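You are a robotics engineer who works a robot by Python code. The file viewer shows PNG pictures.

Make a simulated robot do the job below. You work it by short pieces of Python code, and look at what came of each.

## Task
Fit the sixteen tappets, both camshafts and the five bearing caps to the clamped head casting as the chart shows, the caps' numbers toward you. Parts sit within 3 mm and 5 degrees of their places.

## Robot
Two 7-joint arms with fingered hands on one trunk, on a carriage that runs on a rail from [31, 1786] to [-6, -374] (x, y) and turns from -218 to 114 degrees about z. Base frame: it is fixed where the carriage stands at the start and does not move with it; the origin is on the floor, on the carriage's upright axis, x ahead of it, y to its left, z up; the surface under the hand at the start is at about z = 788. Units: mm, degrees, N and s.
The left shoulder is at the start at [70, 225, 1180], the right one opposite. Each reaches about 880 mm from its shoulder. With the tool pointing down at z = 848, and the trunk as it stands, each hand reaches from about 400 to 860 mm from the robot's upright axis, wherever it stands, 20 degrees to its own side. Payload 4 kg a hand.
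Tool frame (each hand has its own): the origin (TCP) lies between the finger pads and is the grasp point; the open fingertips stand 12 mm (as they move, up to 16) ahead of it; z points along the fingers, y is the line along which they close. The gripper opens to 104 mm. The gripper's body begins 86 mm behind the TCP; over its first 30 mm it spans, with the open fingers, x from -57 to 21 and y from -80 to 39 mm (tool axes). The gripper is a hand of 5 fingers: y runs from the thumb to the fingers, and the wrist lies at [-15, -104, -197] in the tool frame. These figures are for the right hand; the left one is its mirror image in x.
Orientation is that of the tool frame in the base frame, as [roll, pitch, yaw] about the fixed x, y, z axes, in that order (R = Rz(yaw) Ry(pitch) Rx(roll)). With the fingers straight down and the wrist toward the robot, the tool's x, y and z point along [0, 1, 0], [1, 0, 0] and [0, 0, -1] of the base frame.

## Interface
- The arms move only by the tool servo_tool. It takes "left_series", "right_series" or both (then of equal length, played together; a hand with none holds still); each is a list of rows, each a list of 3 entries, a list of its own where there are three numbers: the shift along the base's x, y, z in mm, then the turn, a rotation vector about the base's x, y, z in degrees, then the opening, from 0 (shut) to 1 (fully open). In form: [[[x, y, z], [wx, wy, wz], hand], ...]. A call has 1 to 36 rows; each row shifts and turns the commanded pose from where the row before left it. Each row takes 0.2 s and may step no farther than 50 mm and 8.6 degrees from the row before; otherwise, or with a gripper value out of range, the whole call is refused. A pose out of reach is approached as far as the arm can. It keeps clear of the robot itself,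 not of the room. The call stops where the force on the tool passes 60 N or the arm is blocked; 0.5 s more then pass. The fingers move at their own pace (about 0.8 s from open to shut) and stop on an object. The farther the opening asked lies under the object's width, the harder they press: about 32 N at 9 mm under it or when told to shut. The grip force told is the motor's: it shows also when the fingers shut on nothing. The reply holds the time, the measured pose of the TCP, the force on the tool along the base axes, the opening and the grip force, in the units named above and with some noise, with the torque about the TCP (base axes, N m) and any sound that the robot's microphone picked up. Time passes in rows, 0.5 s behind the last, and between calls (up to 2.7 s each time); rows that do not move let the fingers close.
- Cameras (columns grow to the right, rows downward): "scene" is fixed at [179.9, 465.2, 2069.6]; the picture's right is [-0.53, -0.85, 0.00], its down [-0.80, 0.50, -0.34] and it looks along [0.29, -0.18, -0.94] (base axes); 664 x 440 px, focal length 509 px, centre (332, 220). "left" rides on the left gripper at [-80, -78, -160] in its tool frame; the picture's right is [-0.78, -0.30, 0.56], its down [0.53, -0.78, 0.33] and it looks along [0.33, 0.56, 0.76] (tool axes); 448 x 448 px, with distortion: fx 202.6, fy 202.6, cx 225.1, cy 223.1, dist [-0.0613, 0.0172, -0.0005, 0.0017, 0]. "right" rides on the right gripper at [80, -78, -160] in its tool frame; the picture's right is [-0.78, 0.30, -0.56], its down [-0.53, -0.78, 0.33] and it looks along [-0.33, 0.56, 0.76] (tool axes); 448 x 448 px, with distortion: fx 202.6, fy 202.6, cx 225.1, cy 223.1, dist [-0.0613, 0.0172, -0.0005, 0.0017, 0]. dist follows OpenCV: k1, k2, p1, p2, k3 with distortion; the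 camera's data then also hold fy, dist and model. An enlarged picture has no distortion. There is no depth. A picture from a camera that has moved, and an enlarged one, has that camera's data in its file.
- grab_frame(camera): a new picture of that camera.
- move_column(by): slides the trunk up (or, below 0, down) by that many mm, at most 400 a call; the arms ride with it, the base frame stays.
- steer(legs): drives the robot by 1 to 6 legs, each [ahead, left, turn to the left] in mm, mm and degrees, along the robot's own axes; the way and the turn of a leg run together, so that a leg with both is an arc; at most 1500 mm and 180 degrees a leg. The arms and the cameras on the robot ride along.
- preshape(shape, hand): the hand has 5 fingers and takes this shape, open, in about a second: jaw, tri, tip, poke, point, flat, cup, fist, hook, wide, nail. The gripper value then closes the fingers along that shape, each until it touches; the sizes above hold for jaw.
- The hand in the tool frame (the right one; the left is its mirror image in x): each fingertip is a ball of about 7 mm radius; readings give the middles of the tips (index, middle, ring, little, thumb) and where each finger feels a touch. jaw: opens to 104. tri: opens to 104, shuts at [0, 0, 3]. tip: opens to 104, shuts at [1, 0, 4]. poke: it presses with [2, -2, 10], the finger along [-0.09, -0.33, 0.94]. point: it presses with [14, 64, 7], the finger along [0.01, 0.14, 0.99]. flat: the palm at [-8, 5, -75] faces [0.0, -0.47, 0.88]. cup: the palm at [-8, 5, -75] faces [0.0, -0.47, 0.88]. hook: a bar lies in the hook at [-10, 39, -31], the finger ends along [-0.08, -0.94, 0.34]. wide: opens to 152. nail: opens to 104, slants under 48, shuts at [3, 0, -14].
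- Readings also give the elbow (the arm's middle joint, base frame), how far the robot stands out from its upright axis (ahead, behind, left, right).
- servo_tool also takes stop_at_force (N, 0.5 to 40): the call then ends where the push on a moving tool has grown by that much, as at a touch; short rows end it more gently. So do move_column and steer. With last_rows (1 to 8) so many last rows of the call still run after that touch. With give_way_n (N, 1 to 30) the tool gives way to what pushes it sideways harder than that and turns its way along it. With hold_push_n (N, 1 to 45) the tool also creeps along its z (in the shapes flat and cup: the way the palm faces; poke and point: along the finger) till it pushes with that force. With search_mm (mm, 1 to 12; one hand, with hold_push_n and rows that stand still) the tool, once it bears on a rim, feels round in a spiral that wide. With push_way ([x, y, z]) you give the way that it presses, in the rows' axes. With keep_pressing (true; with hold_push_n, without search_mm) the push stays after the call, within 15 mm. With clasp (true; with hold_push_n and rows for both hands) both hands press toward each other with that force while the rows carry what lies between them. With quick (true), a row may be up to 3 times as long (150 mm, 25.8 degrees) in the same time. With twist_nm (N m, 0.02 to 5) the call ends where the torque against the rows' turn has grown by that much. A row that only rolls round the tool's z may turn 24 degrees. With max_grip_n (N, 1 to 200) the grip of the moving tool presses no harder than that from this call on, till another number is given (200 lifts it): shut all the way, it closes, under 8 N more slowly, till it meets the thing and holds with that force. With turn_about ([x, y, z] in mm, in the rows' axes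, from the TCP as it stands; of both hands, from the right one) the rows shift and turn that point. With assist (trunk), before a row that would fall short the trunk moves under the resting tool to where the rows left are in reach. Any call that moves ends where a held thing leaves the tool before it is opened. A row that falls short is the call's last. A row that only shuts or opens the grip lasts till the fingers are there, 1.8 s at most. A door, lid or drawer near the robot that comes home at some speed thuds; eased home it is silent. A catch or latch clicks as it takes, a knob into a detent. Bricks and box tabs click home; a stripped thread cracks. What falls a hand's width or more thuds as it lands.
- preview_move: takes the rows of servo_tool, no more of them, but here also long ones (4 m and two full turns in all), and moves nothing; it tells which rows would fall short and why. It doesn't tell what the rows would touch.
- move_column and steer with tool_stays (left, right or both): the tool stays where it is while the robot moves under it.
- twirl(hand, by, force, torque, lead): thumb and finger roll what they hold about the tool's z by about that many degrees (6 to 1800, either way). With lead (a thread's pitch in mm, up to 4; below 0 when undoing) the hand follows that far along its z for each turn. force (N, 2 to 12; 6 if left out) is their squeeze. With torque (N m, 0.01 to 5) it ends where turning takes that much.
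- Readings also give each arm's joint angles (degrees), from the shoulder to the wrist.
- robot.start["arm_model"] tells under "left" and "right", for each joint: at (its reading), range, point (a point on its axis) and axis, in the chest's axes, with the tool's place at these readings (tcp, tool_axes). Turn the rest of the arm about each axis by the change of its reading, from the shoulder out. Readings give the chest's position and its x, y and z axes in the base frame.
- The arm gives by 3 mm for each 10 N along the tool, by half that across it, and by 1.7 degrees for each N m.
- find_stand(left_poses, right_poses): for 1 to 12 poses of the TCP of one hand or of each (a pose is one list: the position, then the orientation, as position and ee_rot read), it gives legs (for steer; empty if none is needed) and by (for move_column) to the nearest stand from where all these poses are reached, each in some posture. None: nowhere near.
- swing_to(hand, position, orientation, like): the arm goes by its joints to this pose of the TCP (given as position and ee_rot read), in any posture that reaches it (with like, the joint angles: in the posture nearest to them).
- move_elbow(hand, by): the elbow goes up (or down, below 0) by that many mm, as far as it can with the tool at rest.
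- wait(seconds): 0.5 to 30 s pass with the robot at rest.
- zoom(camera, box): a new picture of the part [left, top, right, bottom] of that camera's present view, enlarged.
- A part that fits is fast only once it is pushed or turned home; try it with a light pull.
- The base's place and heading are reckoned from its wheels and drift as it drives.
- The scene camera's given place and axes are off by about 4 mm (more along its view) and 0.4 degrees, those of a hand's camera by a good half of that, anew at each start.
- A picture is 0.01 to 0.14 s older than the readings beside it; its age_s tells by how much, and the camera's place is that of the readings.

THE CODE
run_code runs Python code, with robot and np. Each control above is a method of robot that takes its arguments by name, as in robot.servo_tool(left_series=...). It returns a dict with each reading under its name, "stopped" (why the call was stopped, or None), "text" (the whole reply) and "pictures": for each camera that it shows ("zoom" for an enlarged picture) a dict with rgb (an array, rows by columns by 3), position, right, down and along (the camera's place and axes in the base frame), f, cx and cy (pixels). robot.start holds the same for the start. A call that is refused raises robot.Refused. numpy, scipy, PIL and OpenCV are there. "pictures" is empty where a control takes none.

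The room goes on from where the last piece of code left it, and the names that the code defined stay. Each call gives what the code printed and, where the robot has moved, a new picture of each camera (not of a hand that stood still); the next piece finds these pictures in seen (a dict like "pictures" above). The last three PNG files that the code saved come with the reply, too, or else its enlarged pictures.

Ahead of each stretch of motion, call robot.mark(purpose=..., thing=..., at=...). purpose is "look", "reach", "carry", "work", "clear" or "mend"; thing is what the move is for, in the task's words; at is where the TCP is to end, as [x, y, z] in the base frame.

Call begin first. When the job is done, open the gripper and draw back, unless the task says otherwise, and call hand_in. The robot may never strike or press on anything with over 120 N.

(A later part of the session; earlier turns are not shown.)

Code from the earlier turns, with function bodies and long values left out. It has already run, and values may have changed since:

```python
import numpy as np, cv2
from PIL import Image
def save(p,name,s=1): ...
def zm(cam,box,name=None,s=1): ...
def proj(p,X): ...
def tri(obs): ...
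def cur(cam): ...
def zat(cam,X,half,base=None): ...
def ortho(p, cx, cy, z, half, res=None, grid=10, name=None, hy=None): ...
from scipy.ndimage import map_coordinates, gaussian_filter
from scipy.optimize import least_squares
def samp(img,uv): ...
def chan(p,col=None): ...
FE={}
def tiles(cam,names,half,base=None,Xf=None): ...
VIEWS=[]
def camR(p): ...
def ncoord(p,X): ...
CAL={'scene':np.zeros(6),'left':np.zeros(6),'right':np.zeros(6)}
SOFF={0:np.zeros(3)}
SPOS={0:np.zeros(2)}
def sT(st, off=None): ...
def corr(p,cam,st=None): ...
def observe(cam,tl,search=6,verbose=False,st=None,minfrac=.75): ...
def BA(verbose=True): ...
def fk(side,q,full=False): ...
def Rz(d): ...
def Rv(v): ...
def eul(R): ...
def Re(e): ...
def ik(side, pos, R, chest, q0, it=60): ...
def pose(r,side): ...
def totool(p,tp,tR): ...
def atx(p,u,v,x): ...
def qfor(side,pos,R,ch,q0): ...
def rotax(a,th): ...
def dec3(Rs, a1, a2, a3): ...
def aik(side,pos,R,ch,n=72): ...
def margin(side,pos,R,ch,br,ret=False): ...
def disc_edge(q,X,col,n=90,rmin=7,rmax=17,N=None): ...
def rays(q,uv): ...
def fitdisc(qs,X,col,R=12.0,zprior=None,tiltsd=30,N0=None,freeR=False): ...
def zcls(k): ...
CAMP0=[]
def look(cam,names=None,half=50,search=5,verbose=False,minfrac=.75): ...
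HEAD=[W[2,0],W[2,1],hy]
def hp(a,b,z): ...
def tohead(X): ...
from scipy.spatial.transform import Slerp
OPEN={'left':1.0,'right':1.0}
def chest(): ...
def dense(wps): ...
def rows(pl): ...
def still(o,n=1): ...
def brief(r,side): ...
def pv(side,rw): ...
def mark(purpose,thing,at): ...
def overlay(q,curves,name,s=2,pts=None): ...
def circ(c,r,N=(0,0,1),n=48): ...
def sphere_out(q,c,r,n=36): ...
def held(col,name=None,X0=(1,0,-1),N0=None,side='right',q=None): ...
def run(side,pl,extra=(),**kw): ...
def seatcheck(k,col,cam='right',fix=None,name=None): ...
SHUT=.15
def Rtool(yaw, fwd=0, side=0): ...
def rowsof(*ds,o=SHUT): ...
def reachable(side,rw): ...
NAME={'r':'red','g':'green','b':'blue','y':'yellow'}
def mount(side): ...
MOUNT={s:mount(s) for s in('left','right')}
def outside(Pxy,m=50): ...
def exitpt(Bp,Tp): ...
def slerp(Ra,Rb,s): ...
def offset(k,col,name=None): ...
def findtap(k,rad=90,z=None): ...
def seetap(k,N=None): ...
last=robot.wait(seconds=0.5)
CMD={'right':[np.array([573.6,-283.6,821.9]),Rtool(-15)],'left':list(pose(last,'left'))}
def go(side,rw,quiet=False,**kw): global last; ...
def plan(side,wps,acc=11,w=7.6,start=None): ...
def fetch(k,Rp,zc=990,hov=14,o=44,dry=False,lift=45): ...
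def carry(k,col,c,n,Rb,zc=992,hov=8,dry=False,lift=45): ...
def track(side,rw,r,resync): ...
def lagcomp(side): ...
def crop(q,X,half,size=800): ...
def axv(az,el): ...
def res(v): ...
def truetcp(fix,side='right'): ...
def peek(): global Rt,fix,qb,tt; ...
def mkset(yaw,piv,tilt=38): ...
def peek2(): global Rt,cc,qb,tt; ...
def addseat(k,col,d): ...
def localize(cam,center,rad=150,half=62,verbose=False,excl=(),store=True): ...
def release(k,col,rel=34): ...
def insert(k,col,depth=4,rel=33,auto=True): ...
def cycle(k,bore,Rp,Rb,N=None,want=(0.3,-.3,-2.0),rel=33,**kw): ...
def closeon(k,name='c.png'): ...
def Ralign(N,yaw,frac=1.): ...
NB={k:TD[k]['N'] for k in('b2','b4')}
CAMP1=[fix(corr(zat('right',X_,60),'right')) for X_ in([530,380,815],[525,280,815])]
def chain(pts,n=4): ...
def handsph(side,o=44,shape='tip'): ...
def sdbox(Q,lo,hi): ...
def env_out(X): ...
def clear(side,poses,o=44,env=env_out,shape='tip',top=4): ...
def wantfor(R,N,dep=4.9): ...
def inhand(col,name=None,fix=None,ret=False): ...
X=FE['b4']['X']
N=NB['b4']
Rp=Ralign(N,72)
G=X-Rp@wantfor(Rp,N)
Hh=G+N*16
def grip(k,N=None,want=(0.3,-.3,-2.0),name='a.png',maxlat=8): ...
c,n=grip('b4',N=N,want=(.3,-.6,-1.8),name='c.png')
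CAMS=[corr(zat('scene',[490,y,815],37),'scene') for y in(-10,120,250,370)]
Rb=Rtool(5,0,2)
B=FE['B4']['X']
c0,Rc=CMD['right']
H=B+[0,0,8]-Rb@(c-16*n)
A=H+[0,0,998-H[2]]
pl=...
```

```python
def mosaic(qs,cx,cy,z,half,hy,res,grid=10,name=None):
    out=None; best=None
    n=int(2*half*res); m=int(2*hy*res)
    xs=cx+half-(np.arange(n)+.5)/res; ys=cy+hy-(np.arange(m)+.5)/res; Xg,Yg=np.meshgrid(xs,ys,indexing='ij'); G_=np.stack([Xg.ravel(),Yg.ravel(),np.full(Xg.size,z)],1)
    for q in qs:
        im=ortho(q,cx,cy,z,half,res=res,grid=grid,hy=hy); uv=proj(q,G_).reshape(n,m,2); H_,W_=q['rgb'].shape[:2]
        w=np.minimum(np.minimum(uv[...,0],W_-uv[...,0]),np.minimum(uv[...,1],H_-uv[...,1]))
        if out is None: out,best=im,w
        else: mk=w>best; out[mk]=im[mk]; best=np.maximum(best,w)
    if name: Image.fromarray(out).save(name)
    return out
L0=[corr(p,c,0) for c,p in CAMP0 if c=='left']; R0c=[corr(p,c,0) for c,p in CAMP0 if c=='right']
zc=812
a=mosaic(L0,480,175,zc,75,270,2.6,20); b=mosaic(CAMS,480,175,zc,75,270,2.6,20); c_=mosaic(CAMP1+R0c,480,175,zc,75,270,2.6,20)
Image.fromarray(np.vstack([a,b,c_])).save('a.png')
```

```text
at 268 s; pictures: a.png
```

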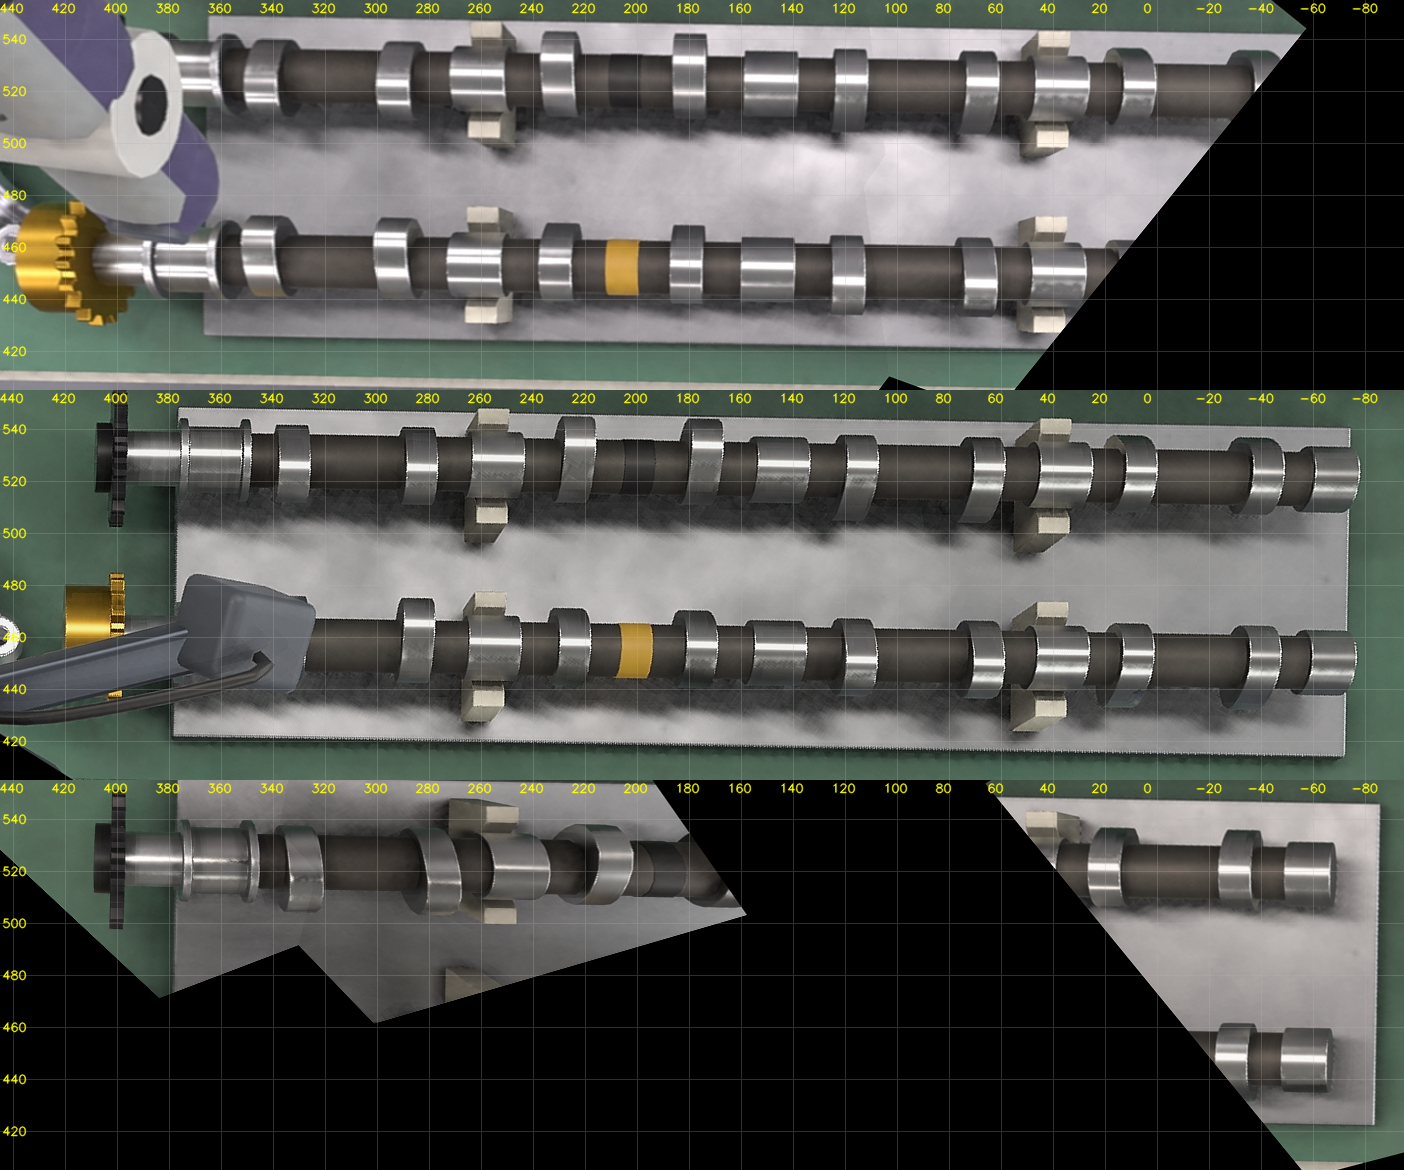

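```python
def edges_x(q,x0,y,z,r):
    """silhouette-based centre of a shaft along y: returns the two grazing rays' x at height z"""
    xs=np.arange(x0-r-6,x0+r+6,.1); I=np.mean([samp(gaussian_filter(chan(q),.6),proj(q,np.c_[xs,np.full(len(xs),yy),np.full(len(xs),z)])) for yy in y+np.linspace(-3,3,7)],0)
    g=np.gradient(gaussian_filter(I,2)); a=(xs<x0-r+4); b=(xs>x0+r-4)
    return xs[a][np.argmin(g[a])],xs[b][np.argmax(g[b])]
def inview(q,X,m=25):
    u,v=proj(q,X)[0]; H_,W_=q['rgb'].shape[:2]; return m<u<W_-m and m<v<H_-m
def fitshaft(qs,x0,ys,z0,slope,r=10.3):
    rows_=[]
    for y in ys:
        xc=x0+slope*(y-150)
        for q in qs:
            if not(inview(q,[xc-16,y,z0]) and inview(q,[xc+16,y,z0])): continue
            a,b=edges_x(q,xc,y,z0,r); rows_.append((q['position'],a,b,y))
    def res(v):
        o=[]
        for p,a,b,y in rows_:
            c=np.array([v[0]+v[1]*(y-150),v[2]+v[4]*(y-150)])
            for x,s in((a,-1),(b,1)):
                d=np.array([x-p[0],z0-p[2]]); d/=np.linalg.norm(d); nrm=np.array([-d[1],d[0]]); o.append(((np.array([x,z0])-c)@nrm)*s-v[3])
        return np.r_[o,v[4]*300]
    f=least_squares(res,[x0,slope,z0,r,0],loss='cauchy',f_scale=.3); print(len(rows_),np.round(f.fun,1)); return f.x
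QS=L0+CAMS+CAMP1+R0c
vb=fitshaft(QS,520.5,[308,94,-11],821,.018); vg=fitshaft(QS,450.5,[308,94,-11],821,.018)
with np.printoptions(precision=4): print(vb,vg)
zc=821
a=mosaic(CAMP1,525,350,zc,35,75,9,10); b=mosaic(CAMS,525,350,zc,35,75,9,10); c_=mosaic(L0,455,350,zc,35,75,9,10)
Image.fromarray(np.vstack([a,c_])).save('a.png')
```

```text
12 [ 0.8 -0.9  0.7 -0.9 -0.2  0.  -0.2  0.  -0.   0.1  7.1 -0.8  7.2 -0.7  5.5  0.   5.4  0.1  7.3 -0.6 -0.   0.1  2.7  0.6 -0. ]
7 [ 0.  -0.   0.  -0.1 -0.  -0.  -0.  -0.   6.3  0.2 -0.  -0.   0.1 -0.   0. ]
[521.8594   0.0179 820.9253   9.9417  -0.    ] [451.0539   0.0179 824.7967   9.8608   0.    ]
at 268 s; pictures: a.png
```

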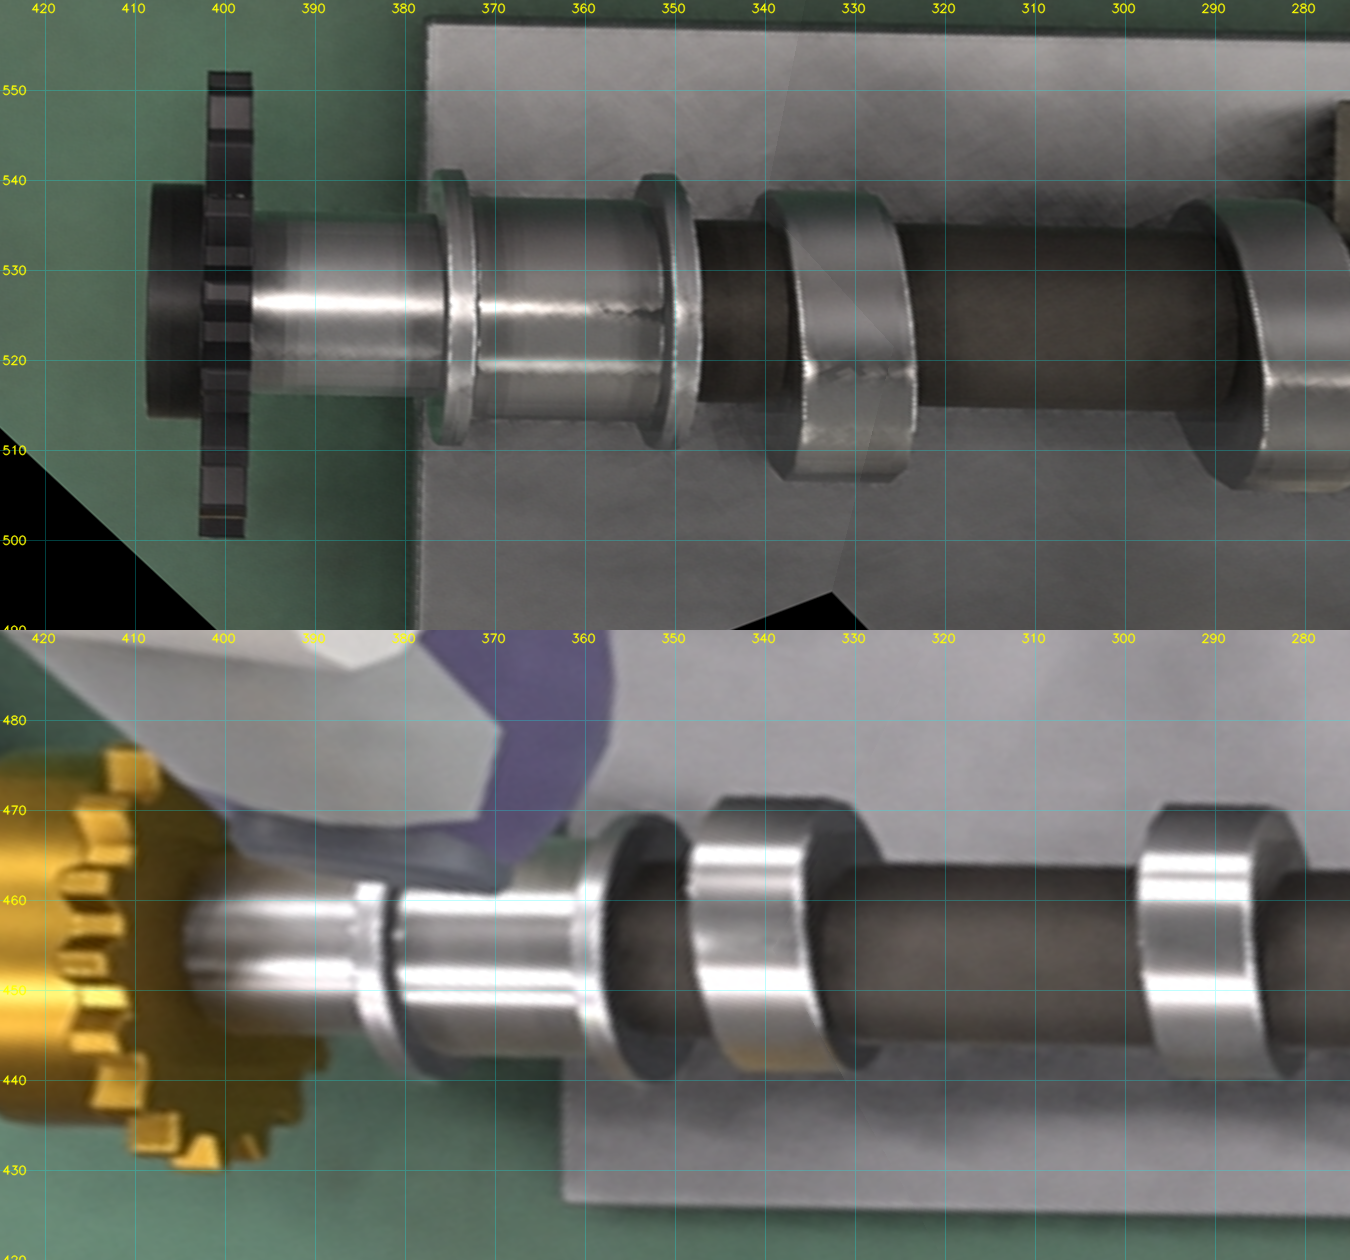

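```python
for ch in[(2,107,1180,0),(2,107,1180,6),(2,140,1180,0)]:
    print(ch)
    for nm,a,z,t in(('gold pick',-228.4,826,12),('gold set',31,936,12),('gold high',31,1000,12),('black pick',-157.6,826,-12),('black high',-157.6,1000,-12),('black set',-31,936,-12)):
        o=[]
        for side,b,br in(('left',161.2,-1),('right',-158.4,1)):
            r_=aik(side,hp(a,b,z),Rtool(-1,t),ch); Q,mg=r_; ok=(Q[:,5]*br>0)&(Q[:,1]>-10)&(mg>0)&((Q[:,4]<0) if side=='right' else (Q[:,4]>0))
            i=np.argmin(np.where(ok,np.abs(Q[:,9]-(1150 if z>900 else 1120)),1e9)); o.append('%s %d %s'%(side[0],mg[i],np.round(Q[i]).astype(int)))
        print('  ',nm,' | '.join(o))
```

```text
(2, 107, 1180, 0)
   gold pick l 20 [  72   58  -96  123   45  -69   74  260  609 1117] | r 22 [  76   42 -102  122 -136   77  -90  330 -330 1113]
   gold set l 44 [  83   30  -82   64   68  -71   35  375  484 1145] | r 37 [  84   22  -85   64 -114   72 -135  394 -226 1150]
   gold high l 34 [  84   29  -72   64   65  -80   32  378  479 1156] | r 30 [  83   20  -70   64 -121   84 -139  396 -217 1147]
   black pick l 22 [  71   56 -104  121   12  -62   92  265  604 1110] | r 0 [  85   36 -121  120 -164   73  -69  354 -306 1146]
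   black high l 12 [  78   61  -79  131   40  -77   72  252  619 1147] | r 14 [  82   44  -83  130 -142   90  -96  329 -339 1146]
   black set l 40 [  82   49  -92  103   38  -59   70  310  574 1146] | r 19 [  86   37  -98  102 -144   67  -98  356 -306 1159]
(2, 107, 1180, 6)
   gold pick l 25 [  74   49  -98  119   47  -69   72  250  605 1114] | r 17 [  75   50 -101  126 -137   78  -88  345 -332 1115]
   gold set l 41 [  84   19  -82   55   69  -69   31  363  462 1146] | r 41 [  84   32  -84   72 -115   74 -131  407 -242 1148]
   gold high l 34 [  84   17  -68   55   62  -80   27  367  455 1151] | r 31 [  84   31  -73   72 -117   84 -135  410 -237 1154]
   black pick l 27 [  79   47 -112  117   14  -60   95  264  596 1126] | r 0 [  95   38 -134  124 -164   73  -57  390 -279 1189]
   black high l 17 [  82   52  -83  126   41  -75   72  243  616 1152] | r 9 [  79   52  -80  134 -143   93  -95  343 -340 1141]
   black set l 46 [  83   39  -93   97   39  -57   68  299  565 1145] | r 18 [  86   46  -97  108 -145   69  -97  368 -312 1159]
(2, 140, 1180, 0)
   gold pick l 21 [  74   52  -99  123   45  -72   80  288  621 1116] | r 20 [  75   48 -100  123 -136   75  -95  305 -324 1113]
   gold set l 43 [  83   26  -82   64   67  -71   38  384  498 1146] | r 34 [  84   26  -84   65 -113   72 -137  385 -215 1149]
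   gold high l 32 [  82   24  -67   63   61  -83   34  387  489 1144] | r 30 [  82   24  -68   65 -120   84 -142  388 -206 1145]
   black pick l 23 [  79   49 -114  121   13  -66  100  304  609 1128] | r 0 [ 101   31 -142  121 -164   65  -53  367 -251 1222]
   black high l 13 [  82   55  -83  131   39  -81   77  282  632 1153] | r 12 [  79   50  -80  131 -142   87 -100  302 -333 1140]
   black set l 41 [  83   44  -93  103   37  -62   73  328  587 1147] | r 20 [  86   42  -97  104 -144   64 -101  338 -296 1158]
at 268 s; pictures: none, as the robot has not moved
```

```python
c0,Rc=CMD['right']; ctr=np.array([2.,107,0]); tgt=Rz(20)@(np.array([475,-12,1000.])-ctr)+ctr
pl=plan('right',[dict(p=c0+[0,0,82],R=Rc,b=35),dict(p=tgt,R=Rtool(19,12))])
assert reachable('right',rows(pl))
mark('clear','blue tappet',tgt); run('right',pl)
mark('reach','gold-gear camshaft',[475,-12,1000])
last=robot.steer(legs=[[0,0,-19.7]]); print(last['robot x, y, heading'],last['stopped'])
last=robot.preshape(shape='tri',hand='right'); last=robot.preshape(shape='tri',hand='left'); OPEN={'left':1.,'right':1.}
print(last['text'])
```

```text
right t 270.7 p [ 487.7  154.8 1000.7] yaw 18.9 zax [-11.1  -3.9 -56.1] F [0.0, -0.3, -0.9] T [-0.01, 0.0, 0.02] w 33.4 g 0.1 stop None
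   q [75.0, 40.0, -66.4, 122.3, -118.0, 102.1, -106.3] el [465.3, -182.9, 1119.2] tips [1.1, 23.8, 4.6] [0.4, -25.0, 3.0] {}
   > right joints allow a turn about the tool's z of: [300.0, -50.0]
   err [ 0.5 -2.1  0.7] [-0.  -0.2 -0.1] 10 rows
[1.7, 110.7, 0.9] None
time: 274.1
left_position: [516.2, 349.9, 1116.1]
left_ee_rot: [-180.0, 0.1, 90.8]
left_contact_force: [0.1, 0.2, -0.5]
left_ft_torque: [-0.01, 0.02, 0.01]
left_grip_width: 102.0
left_grasp_force: 0.0
left_shape: tri
left_fingertips: [[-9.2, 58.1, 3.6], [9.5, 59.4, 4.5], [24.3, -7.5, -51.1], [36.0, -9.1, -54.7], [-0.1, -59.3, 2.0]]
left_joint angles: [74.0, 52.2, -44.4, 119.4, 63.6, -103.3, 51.5]
left_elbow: [278.2, 593.7, 1132.7]
right_position: [475.0, -7.2, 1000.8]
right_ee_rot: [-168.2, 0.0, 89.7]
right_contact_force: [0.4, -1.2, -1.1]
right_ft_torque: [-0.01, -0.02, -0.03]
right_grip_width: 95.3
right_grasp_force: 0.0
right_shape: tri
right_fingertips: [[8.6, 59.7, 1.9], [-9.1, 58.5, 3.8], [-24.7, -6.9, -55.2], [-36.3, -8.3, -62.0], [0.1, -59.6, 1.4]]
right_joint angles: [75.0, 40.0, -66.3, 122.3, -118.0, 102.2, -106.2]
right_elbow: [343.4, -317.1, 1118.3]
trunk travel left (down, up): [-677.0, 263.0]
robot x, y, heading: [1.7, 110.7, 0.9]
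stands out: [593.0, 228.0, 1902.0, 705.0]
chest position: [1.6, 105.7, 1181.4]
chest axes: [[0.9999, 0.0132, 0.0], [-0.0132, 0.9999, 0.0], [0.0, 0.0, 1.0]]
at 274 s; pictures: scene, right, left
```

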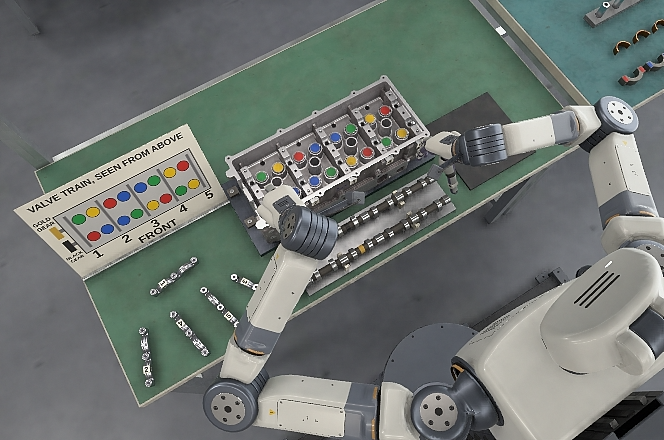

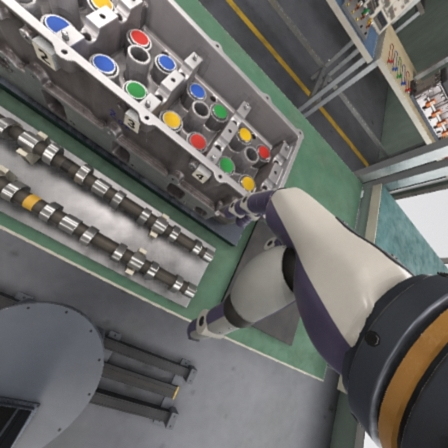

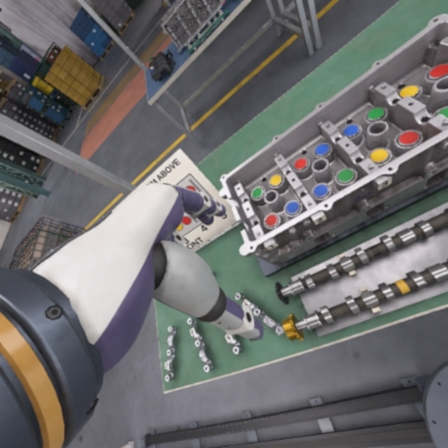

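```python
STAND=2; SOFF[2]=SOFF[1].copy(); SPOS[2]=SPOS[1].copy()
def BA2(verbose=True):
    V=[v for v in VIEWS if v['cam']!='scene']; sts=[s for s in SOFF]; cams=['left','right']
    pre=[]
    for v in V:
        ks=[k for k in v['obs'] if k[0] in 'wBFThs' or k in('m_y4old','t_g1old','y1','y2','y3','g2','r1','b1')]
        pre.append((np.array([FE[k]['X'] for k in ks]),np.array([v['obs'][k] for k in ks])))
    x0=np.concatenate([CAL[c] for c in cams]+[SOFF[s] for s in sts]+[np.zeros(6) for v in V]); o3=12+3*len(sts)
    def res(x):
        out=[]
        for j,v in enumerate(V):
            c=x[6*cams.index(v['cam']):][:6]; e=x[o3+6*j:][:6]
            pos=v['pos']+v['R']@c[:3]+e[:3]; R=Rv(e[3:])@v['R']@Rv(c[3:]); Rs,ts=sT(v['stand'],x[12+3*sts.index(v['stand']):][:3]); pos=Rs@pos+ts; R=Rs@R
            X,ob=pre[j]; d=(X-pos)@R; out.append(((d[:,:2]/d[:,2:]-ob)*d[:,2:]**2/np.linalg.norm(d,axis=1,keepdims=True)).ravel()/.15); out.append(e/np.array([.8]*3+[.08]*3))
        out.append(x[:6]/[1.5,1.5,2.5,.18,.18,.18]); out.append(x[6:12]/[1.5,1.5,2.5,.18,.18,.18])
        prev=np.zeros(3)
        for i,s in enumerate(sts):
            o=x[12+3*i:][:3]; out.append((o-prev)/([.5,.5,.03] if s==0 else [1.5,2,.3])); prev=o
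        return np.concatenate(out)
    f=least_squares(res,x0,loss='soft_l1',f_scale=2.5,x_scale='jac'); x=f.x; sd=np.sqrt(np.diag(np.linalg.pinv(f.jac.T@f.jac)))
    with np.printoptions(precision=2):
        for i,c in enumerate(cams): print(c,CAL[c],'->',x[6*i:][:6],sd[6*i:][:6]); CAL[c]=x[6*i:][:6].copy(); MOUNT[c]=mount(c)
        for i,s in enumerate(sts): SOFF[s]=x[12+3*i:][:3].copy(); print('stand',s,SOFF[s],sd[12+3*i:][:3])
fl=localize('left',hp(0,100,930),rad=330,half=55); fr=localize('right',hp(0,-60,930),rad=260,half=55)
BA2()
CMD={s:list(pose(last,s)) for s in('left','right')}; print(CMD['left'][0],CMD['right'][0],MOUNT['left'][0],MOUNT['right'][0])
Image.new('RGB',(8,8)).save('a.png')
```

```text
loc 21 rms 0.06 shift [ 0.33 -1.65  1.71] turn [-0.04 -0.08  0.04]
loc 22 rms 0.07 shift [-0.32 -1.35 -0.35] turn [ 0.05 -0.02  0.  ]
left [0.42 0.12 2.85 0.07 0.07 0.01] -> [-0.27 -0.28  2.88  0.07  0.04 -0.02] [0.63 0.64 0.59 0.06 0.06 0.06]
right [ 0.47 -0.93  0.08  0.17  0.13 -0.31] -> [ 0.38 -2.02  0.21  0.15  0.07 -0.27] [0.36 0.39 0.28 0.03 0.03 0.04]
stand 0 [-0.39 -0.23 -0.  ] [0.44 0.43 0.03]
stand 1 [-1.21 -0.98 -0.01] [0.42 0.63 0.05]
stand 2 [-1.15 -2.18  0.  ] [0.7  0.92 0.07]
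[ 515.   347.7 1116.1] [ 473.9   -9.4 1000.8] [ -79.   -76.1 -158. ] [  80.7  -76.2 -160.7]
at 277 s; pictures: a.png
```

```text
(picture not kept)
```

```python
def resample(pl,N):
    n=len(pl['P'])-1; t=np.linspace(0,n,N+1); t[-1]=n; k=np.arange(n+1)
    return dict(side=pl['side'],P=np.stack([np.interp(t,k,pl['P'][:,i]) for i in range(3)],1),R=Slerp(k,pl['R'])(t),o=np.interp(t,k,pl['o']))
def both(pL,pR):
    N=max(len(pL['P']),len(pR['P']))-1; return rows(resample(pL,N)),rows(resample(pR,N))
def reach2(rl,rr):
    t=robot.preview_move(left_series=rl,right_series=rr)['text']; ok='every row is in reach' in t
    if not ok: print(t)
    return ok
def go2(rl,rr,**kw):
    global last
    r=robot.servo_tool(left_series=rl,right_series=rr,**kw); last=r
    for s,rw in(('left',rl),('right',rr)):
        OPEN[s]=rw[-1][2]; track(s,rw,r,bool(r['stopped']) or 'give_way_n' in kw or 'hold_push_n' in kw)
        p,R=pose(r,s); print(s,'t',r['time'],'p',p,'e',p-CMD[s][0],'F',r[s+'_contact_force'],r.get(s+'_mean force',''),'T',r[s+'_ft_torque'],'w',r[s+'_grip_width'],'g',r[s+'_grasp_force'],'q',np.round(r[s+'_joint angles']).astype(int))
        if r.get(s+'_touch'): print('    tips',[r[s+'_fingertips'][i] for i in(0,1,4)],'touch',r[s+'_touch'])
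    known=('time','left','right','trunk travel','robot x','stands out','chest ')
    for l in r['text'].split('\n'):
        if l.strip() and not l.startswith(known): print('   >',l)
    return r
HY=HEAD[2]; GB={'left':161.2,'right':-158.4}; AX=np.array([0,-.6,1.2])
Rg=Rtool(HY,12); pls={}
for s in GB:
    G=hp(-228.2,GB[s],822)-Rg@AX; up=-Rg[:,2]
    pls[s]=plan(s,[dict(p=G+up*90,R=Rg,o=44/104,b=50),dict(p=G+up*32,v=18)])
rl,rr=both(pls['left'],pls['right']); print(len(rl)); assert reach2(rl,rr)
mark('reach','gold-gear camshaft',pls['left']['P'][-1]); go2(rl,rr)
print(last['left_fingertips'],last['right_fingertips'])
QL=corr(zm('left',[130,190,330,390],'a.png',2),'left'); QR=corr(zm('right',[118,190,318,390],'b.png',2),'right')
```

```text
12
left t 281.9 p [460.7 311.6 852.1] e [-0.2  0.6 -1.3] F [0.3, -0.2, -0.3]  T [-0.01, 0.0, 0.02] w 42.4 g 0.1 q [ 45  54 -59 123  44 -84  59]
right t 281.9 p [455.   -8.1 854.8] e [-0.1  0.5  0.3] F [0.4, -0.3, -0.5]  T [0.02, -0.01, 0.01] w 43.3 g 0.0 q [  60   42  -78  122 -138   89 -102]
[[-9.1, 28.8, 4.1], [8.5, 28.8, 4.4], [24.9, -7.6, -54.8], [36.1, -7.2, -61.6], [0.3, -30.6, 3.4]] [[9.5, 29.7, 4.5], [-9.2, 28.9, 4.6], [-24.7, -6.9, -55.2], [-36.3, -8.3, -62.0], [-0.6, -29.9, 2.8]]
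at 282 s; pictures: scene, right, left, a.png, b.png
```

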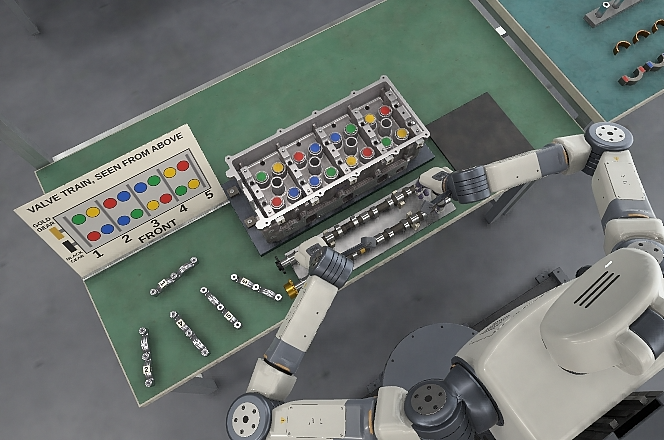

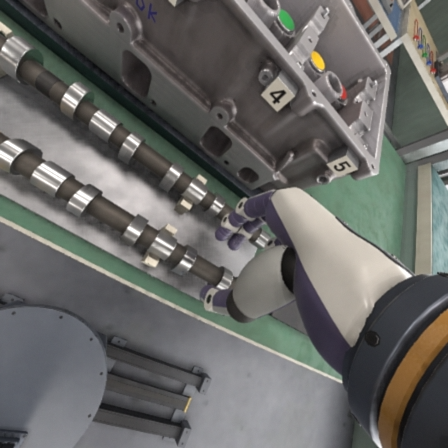

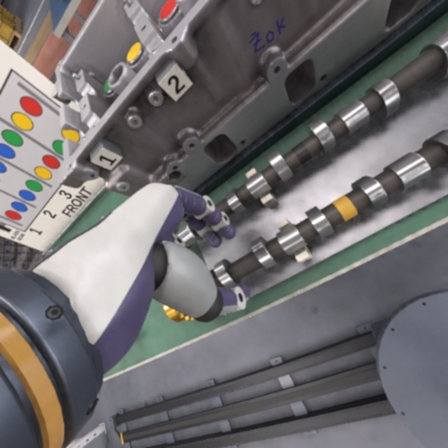

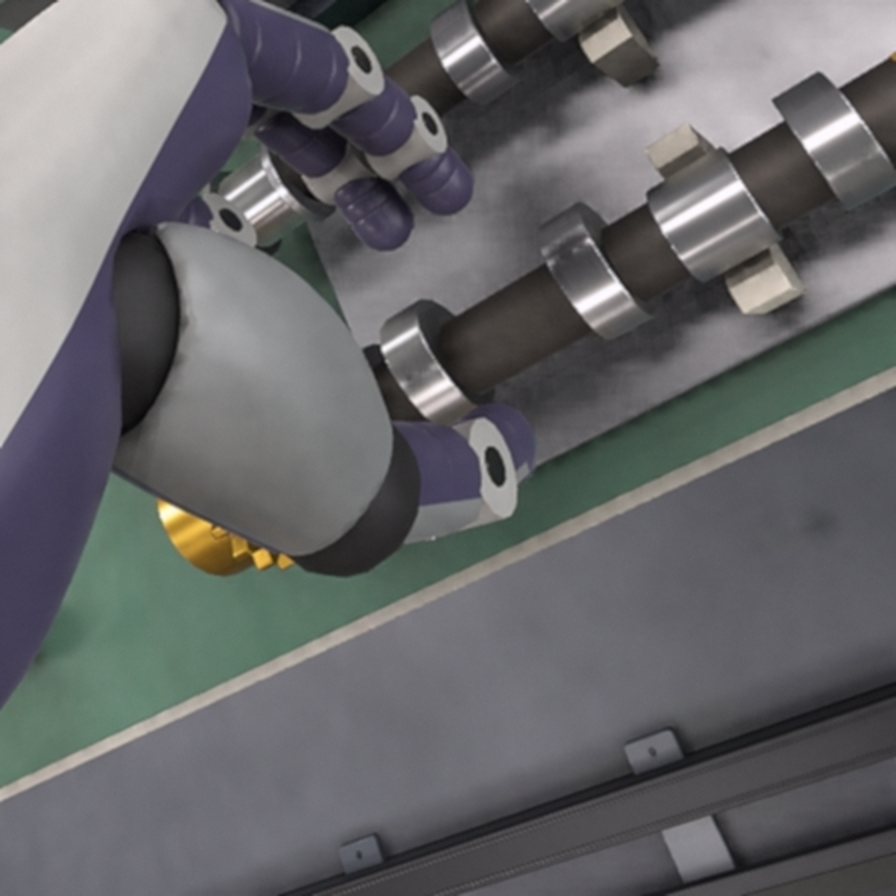

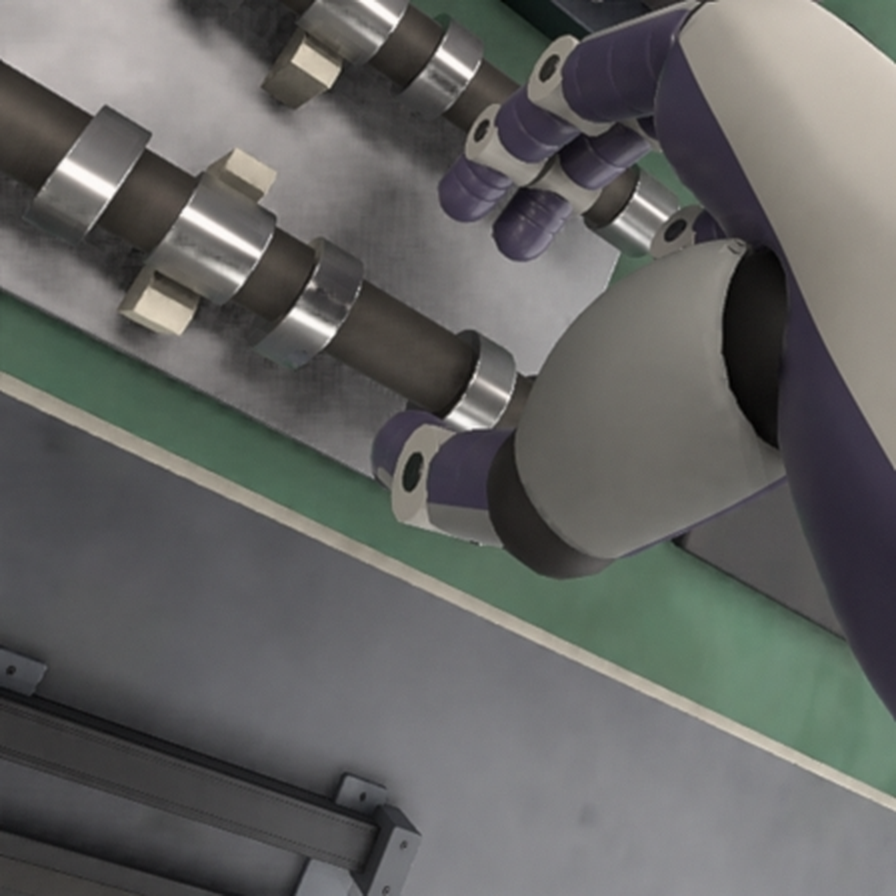

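```python
JB=np.array([tohead(FE['w%d'%i]['X'])[1] for i in range(1,6)]); LB=np.array([tohead(FE['F%d'%i]['X'])[1] for i in range(1,9)])
CM=dict(rs=10.,rj=12.25,hw=10.,dj=np.zeros(5))
def camframe(v):
    # v: a,b,z of journal 3 (head frame), slope da/db, slope dz/db (per 200 mm)
    o=hp(v[0],v[1],v[2]); e=Rz(HY)@np.array([v[3]/200,1,v[4]/200]); return o,e/np.linalg.norm(e)
def campts(v,q,M):
    o,e=camframe(v); Pn=[];Nn=[];S=[]
    def basis(c):
        w=q['position']-c; w-=e*(w@e); D=np.linalg.norm(w); w/=D; return w,np.cross(e,w),D
    st=[(LB[2*i]+LB[2*i+1])/2+d for i in range(4) for d in(-7,-3.5,0,3.5,7)]
    for b in st:
        c=o+e*b; w,t,D=basis(c); k=M['rs']/D
        for s in(1,-1): n=w*k+s*t*np.sqrt(1-k*k); Pn.append(c+n*M['rs']); Nn.append(n); S.append(1)
    for j in range(1,5):
        for s in(1,-1):
            if j==4 and s==-1: continue
            c=o+e*(JB[j]+M['dj'][j]+s*M['hw']); w,t,D=basis(c)
            for a in np.radians([-40,-30,-20,-10,0,10,20,30,40]): Pn.append(c+M['rj']*(w*np.cos(a)+t*np.sin(a))); Nn.append(e*s); S.append(-1)
        for d in(-5,0,5):
            c=o+e*(JB[j]+M['dj'][j]+d); w,t,D=basis(c); k=M['rj']/D
            for s in(1,-1): n=w*k+s*t*np.sqrt(1-k*k); Pn.append(c+n*M['rj']); Nn.append(n); S.append(0)
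    return np.array(Pn),np.array(Nn),np.array(S)
def edgesearch(q,img,Pn,Nn,S,rng):
    uv=proj(q,Pn); du=proj(q,Pn+Nn)-uv; H_,W_=img.shape; t=np.arange(-rng,rng+.01,.1)
    ok=((Pn-q['position'])@q['along']>30)&(uv[:,0]>15)&(uv[:,0]<W_-15)&(uv[:,1]>15)&(uv[:,1]<H_-15)
    L=np.linalg.norm(du,axis=1); nn=du/L[:,None]; pts=uv[:,None]+du[:,None]*t[None,:,None]
    G=(samp(img,(pts+nn[:,None]*1.).reshape(-1,2))-samp(img,(pts-nn[:,None]*1.).reshape(-1,2))).reshape(len(uv),-1)
    G=np.where(S[:,None]==0,np.abs(G),G*S[:,None]); k=G.argmax(1); g=G.max(1); ok&=(g>7)&(k>0)&(k<len(t)-1)
    return ok,pts[np.arange(len(uv)),k],nn,L
def fitcam(qs,v0,free=False,rngs=(3.5,2,1.2,1),prior=(3,3,3,3,3),M=None):
    M=dict(M or CM); imgs=[gaussian_filter(np.sqrt(chan(q))*16,.7) for q in qs]; x=np.array(v0,float)
    if free: x=np.r_[x,M['rs'],M['rj'],M['hw'],M['dj'][[1,3,4]]]
    def un(x):
        if not free: return M
        return dict(rs=x[5],rj=x[6],hw=x[7],dj=np.array([0,x[8],0,x[9],x[10]]))
    x00=x.copy()
    for rng in rngs:
        E=[edgesearch(q,im,*campts(x[:5],q,un(x)),rng) for q,im in zip(qs,imgs)]
        def res(x):
            o=[(((proj(q,campts(x[:5],q,un(x))[0])-pt)*nn).sum(1)/L)[ok]/.2 for q,(ok,pt,nn,L) in zip(qs,E)]
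            return np.concatenate(o+[(x[:5]-x00[:5])/np.array(prior),(x[5:]-x00[5:])/1.])
        f=least_squares(res,x,loss='cauchy',f_scale=1.5); x=f.x
    sd=np.sqrt(np.diag(np.linalg.pinv(f.jac.T@f.jac)))
    with np.printoptions(precision=2): print('cam',x,'sd',sd[:5],'n',len(f.fun),'med %.2f'%(np.median(np.abs(f.fun))*.2))
    return (x[:5],un(x)) if free else x
def camdraw(q,v,name,s=2):
    o,e=camframe(v); C=[(campts(v,q,CM)[0],(255,0,0))]
    for b in LB:
        for d in(-6,6): C.append((circ(o+e*(b+d),10,e,24),(0,255,255)))
    for d in(-10.3,10.3): C.append((circ(o+e*(JB[0]+d),15,e,24),(255,255,0)))
    return overlay(q,C,name,s=s)
def camviews(side,a,z,bs,half=60,fix=None):
    b=corr(cur(side),side); out=[corr(zat(side,hp(a,bb,z),half,base=b),side) for bb in bs]
    return [fix(q) for q in out] if fix else out
VL=camviews('left',-228,822,[140,85,20]); VR=camviews('right',-228,822,[-135,-80,-15])
L0=[corr(p,c,0) for c,p in CAMP0 if c=='left']
v0=[-228.2,-.5,822.5,0,0]
v,M=fitcam(L0+CAMS+VL+VR,v0,free=True); vb_,Mb=fitcam(L0+CAMS,[-157.6,-.5,822.5,0,0],free=True)
CM.update(rs=M['rs'],rj=M['rj'],hw=M['hw'],dj=M['dj'])
vl=fitcam(VL,v,prior=(3,3,3,.5,.5)); vr=fitcam(VR,v,prior=(3,3,3,.5,.5))
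Image.fromarray(np.hstack([camdraw(VL[0],vl,None,1.5),camdraw(VR[0],vr,None,1.5)])).save('a.png')
```

```text
cam [-226.82   -0.22  820.54   -0.74    2.27    9.91   12.17    9.98    0.26   -0.8    -1.55] sd [0.03 0.03 0.1  0.05 0.22] n 550 med 0.11
cam [-157.11   -0.02  821.59   -0.4     0.9     9.87   12.16    9.98    0.06   -0.37   -0.74] sd [0.04 0.03 0.14 0.07 0.26] n 425 med 0.10
cam [-227.     -1.57  820.59   -0.51    1.83] sd [0.08 0.03 0.14 0.16 0.59] n 98 med 0.09
cam [-226.22   -0.28  820.12   -0.01   -0.72] sd [0.06 0.03 0.18 0.19 0.9 ] n 107 med 0.01
at 282 s; pictures: a.png
```

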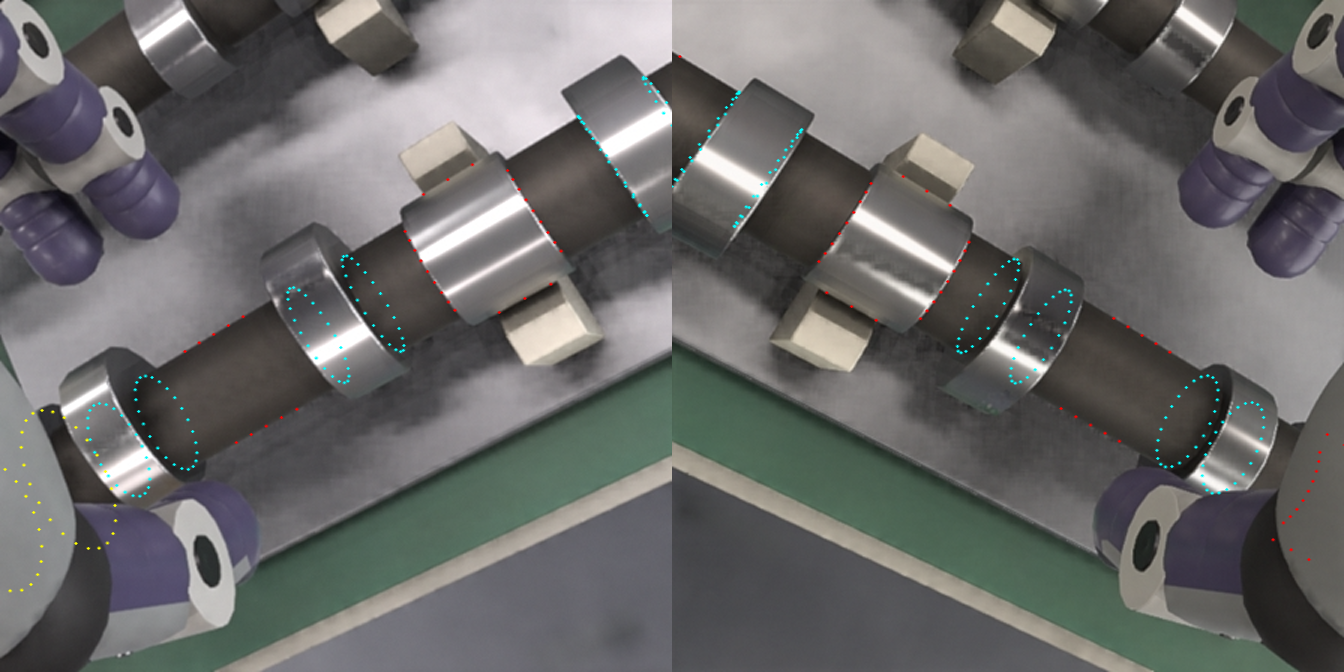

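```python
CM['dj']=np.zeros(5)
def toolof(q,side):
    Rt=camR(q)@MOUNT[side][1].T; return q['position']-Rt@MOUNT[side][0],Rt
def camintool(side,a,z,v0,bs=None,fix=None):
    V=camviews(side,a,z,bs or ([140,85,20] if side=='left' else [-135,-80,-15]),fix=fix); v=fitcam(V,v0,prior=(3,3,3,.4,.4))
    o,e=camframe(v); tt,Rt=toolof(V[0],side); c=Rt.T@(o+e*GB[side]-tt); print(side,'axis in tool',c,'dir',np.degrees(Rt.T@e)[1:]); return c,Rt,v,V
D={}
for s in GB:
    c,Rt,v_,V=camintool(s,-227,821,[-226.6,-.8,820.6,0,0]); D[s]=(Rt@(c-AX)+lagcomp(s),Rt[:,2])
def desc(dl,ax,o,o2):
    a=dl@ax; lat=dl-a*ax
    return rowsof(lat*.5+ax*a*.25,lat*.5+ax*a*.33,o=o)+rowsof(ax*a*.27,ax*a*.15,o=o2)
mark('reach','gold-gear camshaft',CMD['left'][0]+D['left'][0])
go2(desc(*D['left'],40/104,33/104),desc(*D['right'],40/104,33/104))
ims=[]
for s in GB:
    c,Rt,v_,V=camintool(s,-227,821,[-226.6,-.8,820.6,0,0]); D[s]=Rt@(c-AX); ims.append(camdraw(V[0],v_,None,1.5))
Image.fromarray(np.hstack(ims)).save('a.png')
```

```text
cam [-227.11   -1.38  821.19   -0.19    0.14] sd [0.07 0.03 0.13 0.14 0.38] n 99 med 0.09
left axis in tool [-2.7  1.9 33.2] dir [-0.2 -0. ]
cam [-226.44   -0.86  821.56   -0.06   -0.01] sd [0.06 0.03 0.14 0.14 0.36] n 106 med 0.10
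right axis in tool [-1.3 -0.2 34.1] dir [ 0.3 -0.3]
left t 283.2 p [456.6 307.7 822.1] e [-0.  -0.4  0.5] F [-0.9, 0.0, -0.1]  T [-0.03, 0.02, -0.02] w 33.3 g 0.1 q [ 42  52 -61 121  39 -81  60]
right t 283.2 p [448.3  -9.8 822.6] e [-0.2  0.1  0.2] F [-0.3, 0.2, -0.4]  T [-0.03, 0.03, 0.01] w 34.5 g 0.0 q [  57   43  -81  121 -142   86 -101]
cam [-227.3    -0.81  819.54   -0.37    0.08] sd [0.08 0.03 0.13 0.16 0.36] n 93 med 0.09
left axis in tool [ 1.5 -2.7  1.1] dir [-0.1 -0.1]
cam [-226.76    0.13  822.1    -0.1    -0.  ] sd [0.06 0.03 0.12 0.14 0.35] n 103 med 0.09
right axis in tool [-0.5 -0.2  1.1] dir [ 0.4 -0.3]
at 283 s; pictures: scene, right, left, a.png
```

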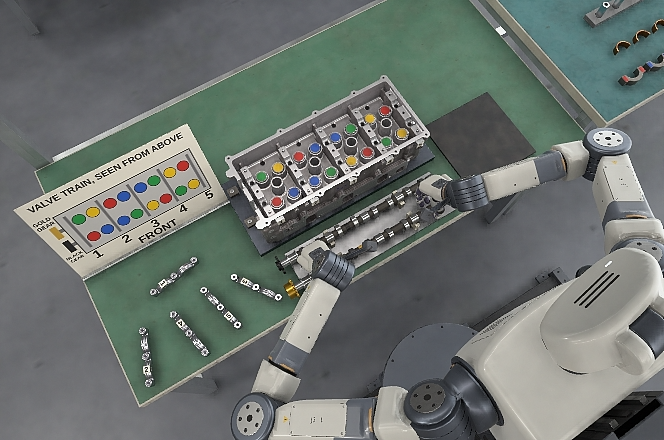

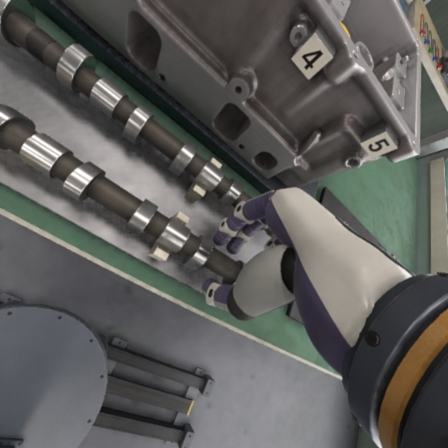

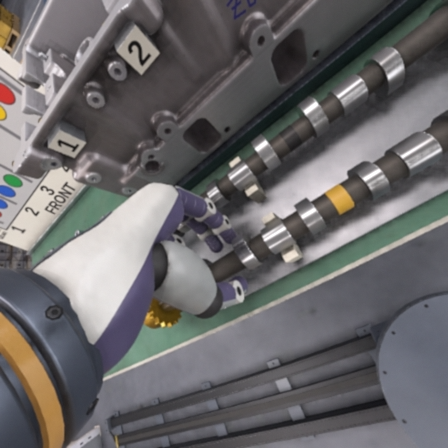

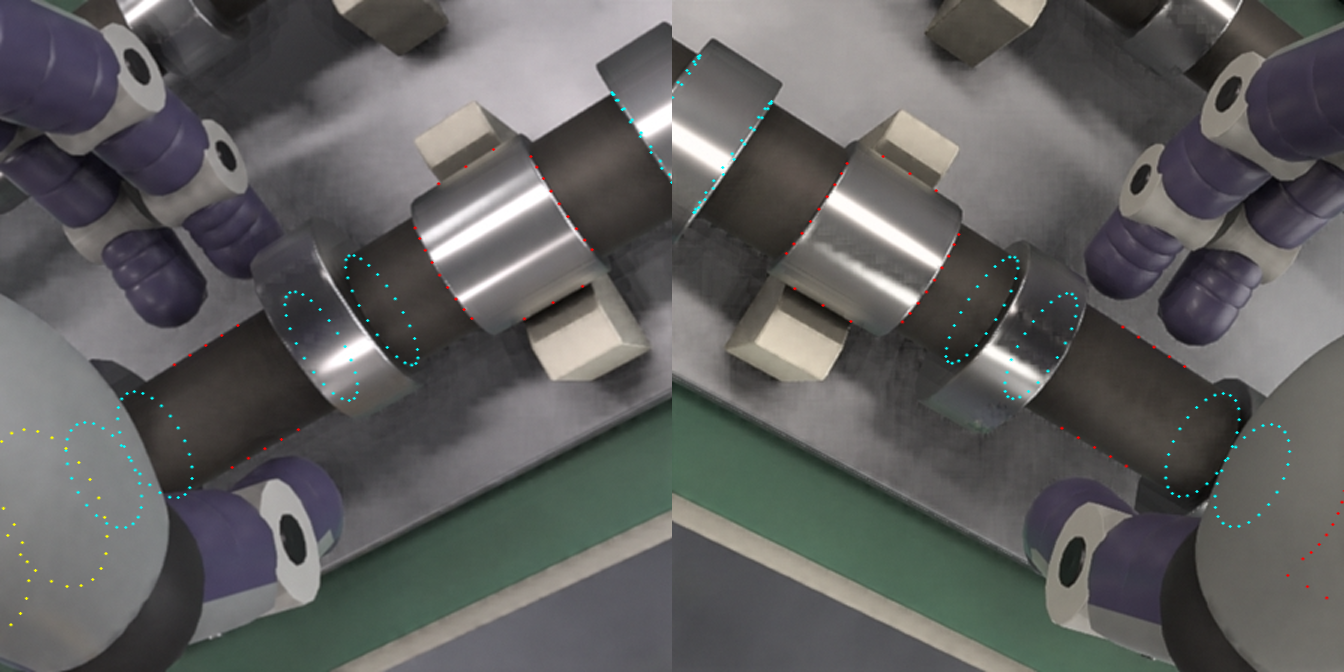

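```python
import inspect
for c_ in ['scene','left','right']: save(cur(c_),c_+'.png',2)
```

```text
at 283 s; pictures: scene.png, left.png, right.png
```

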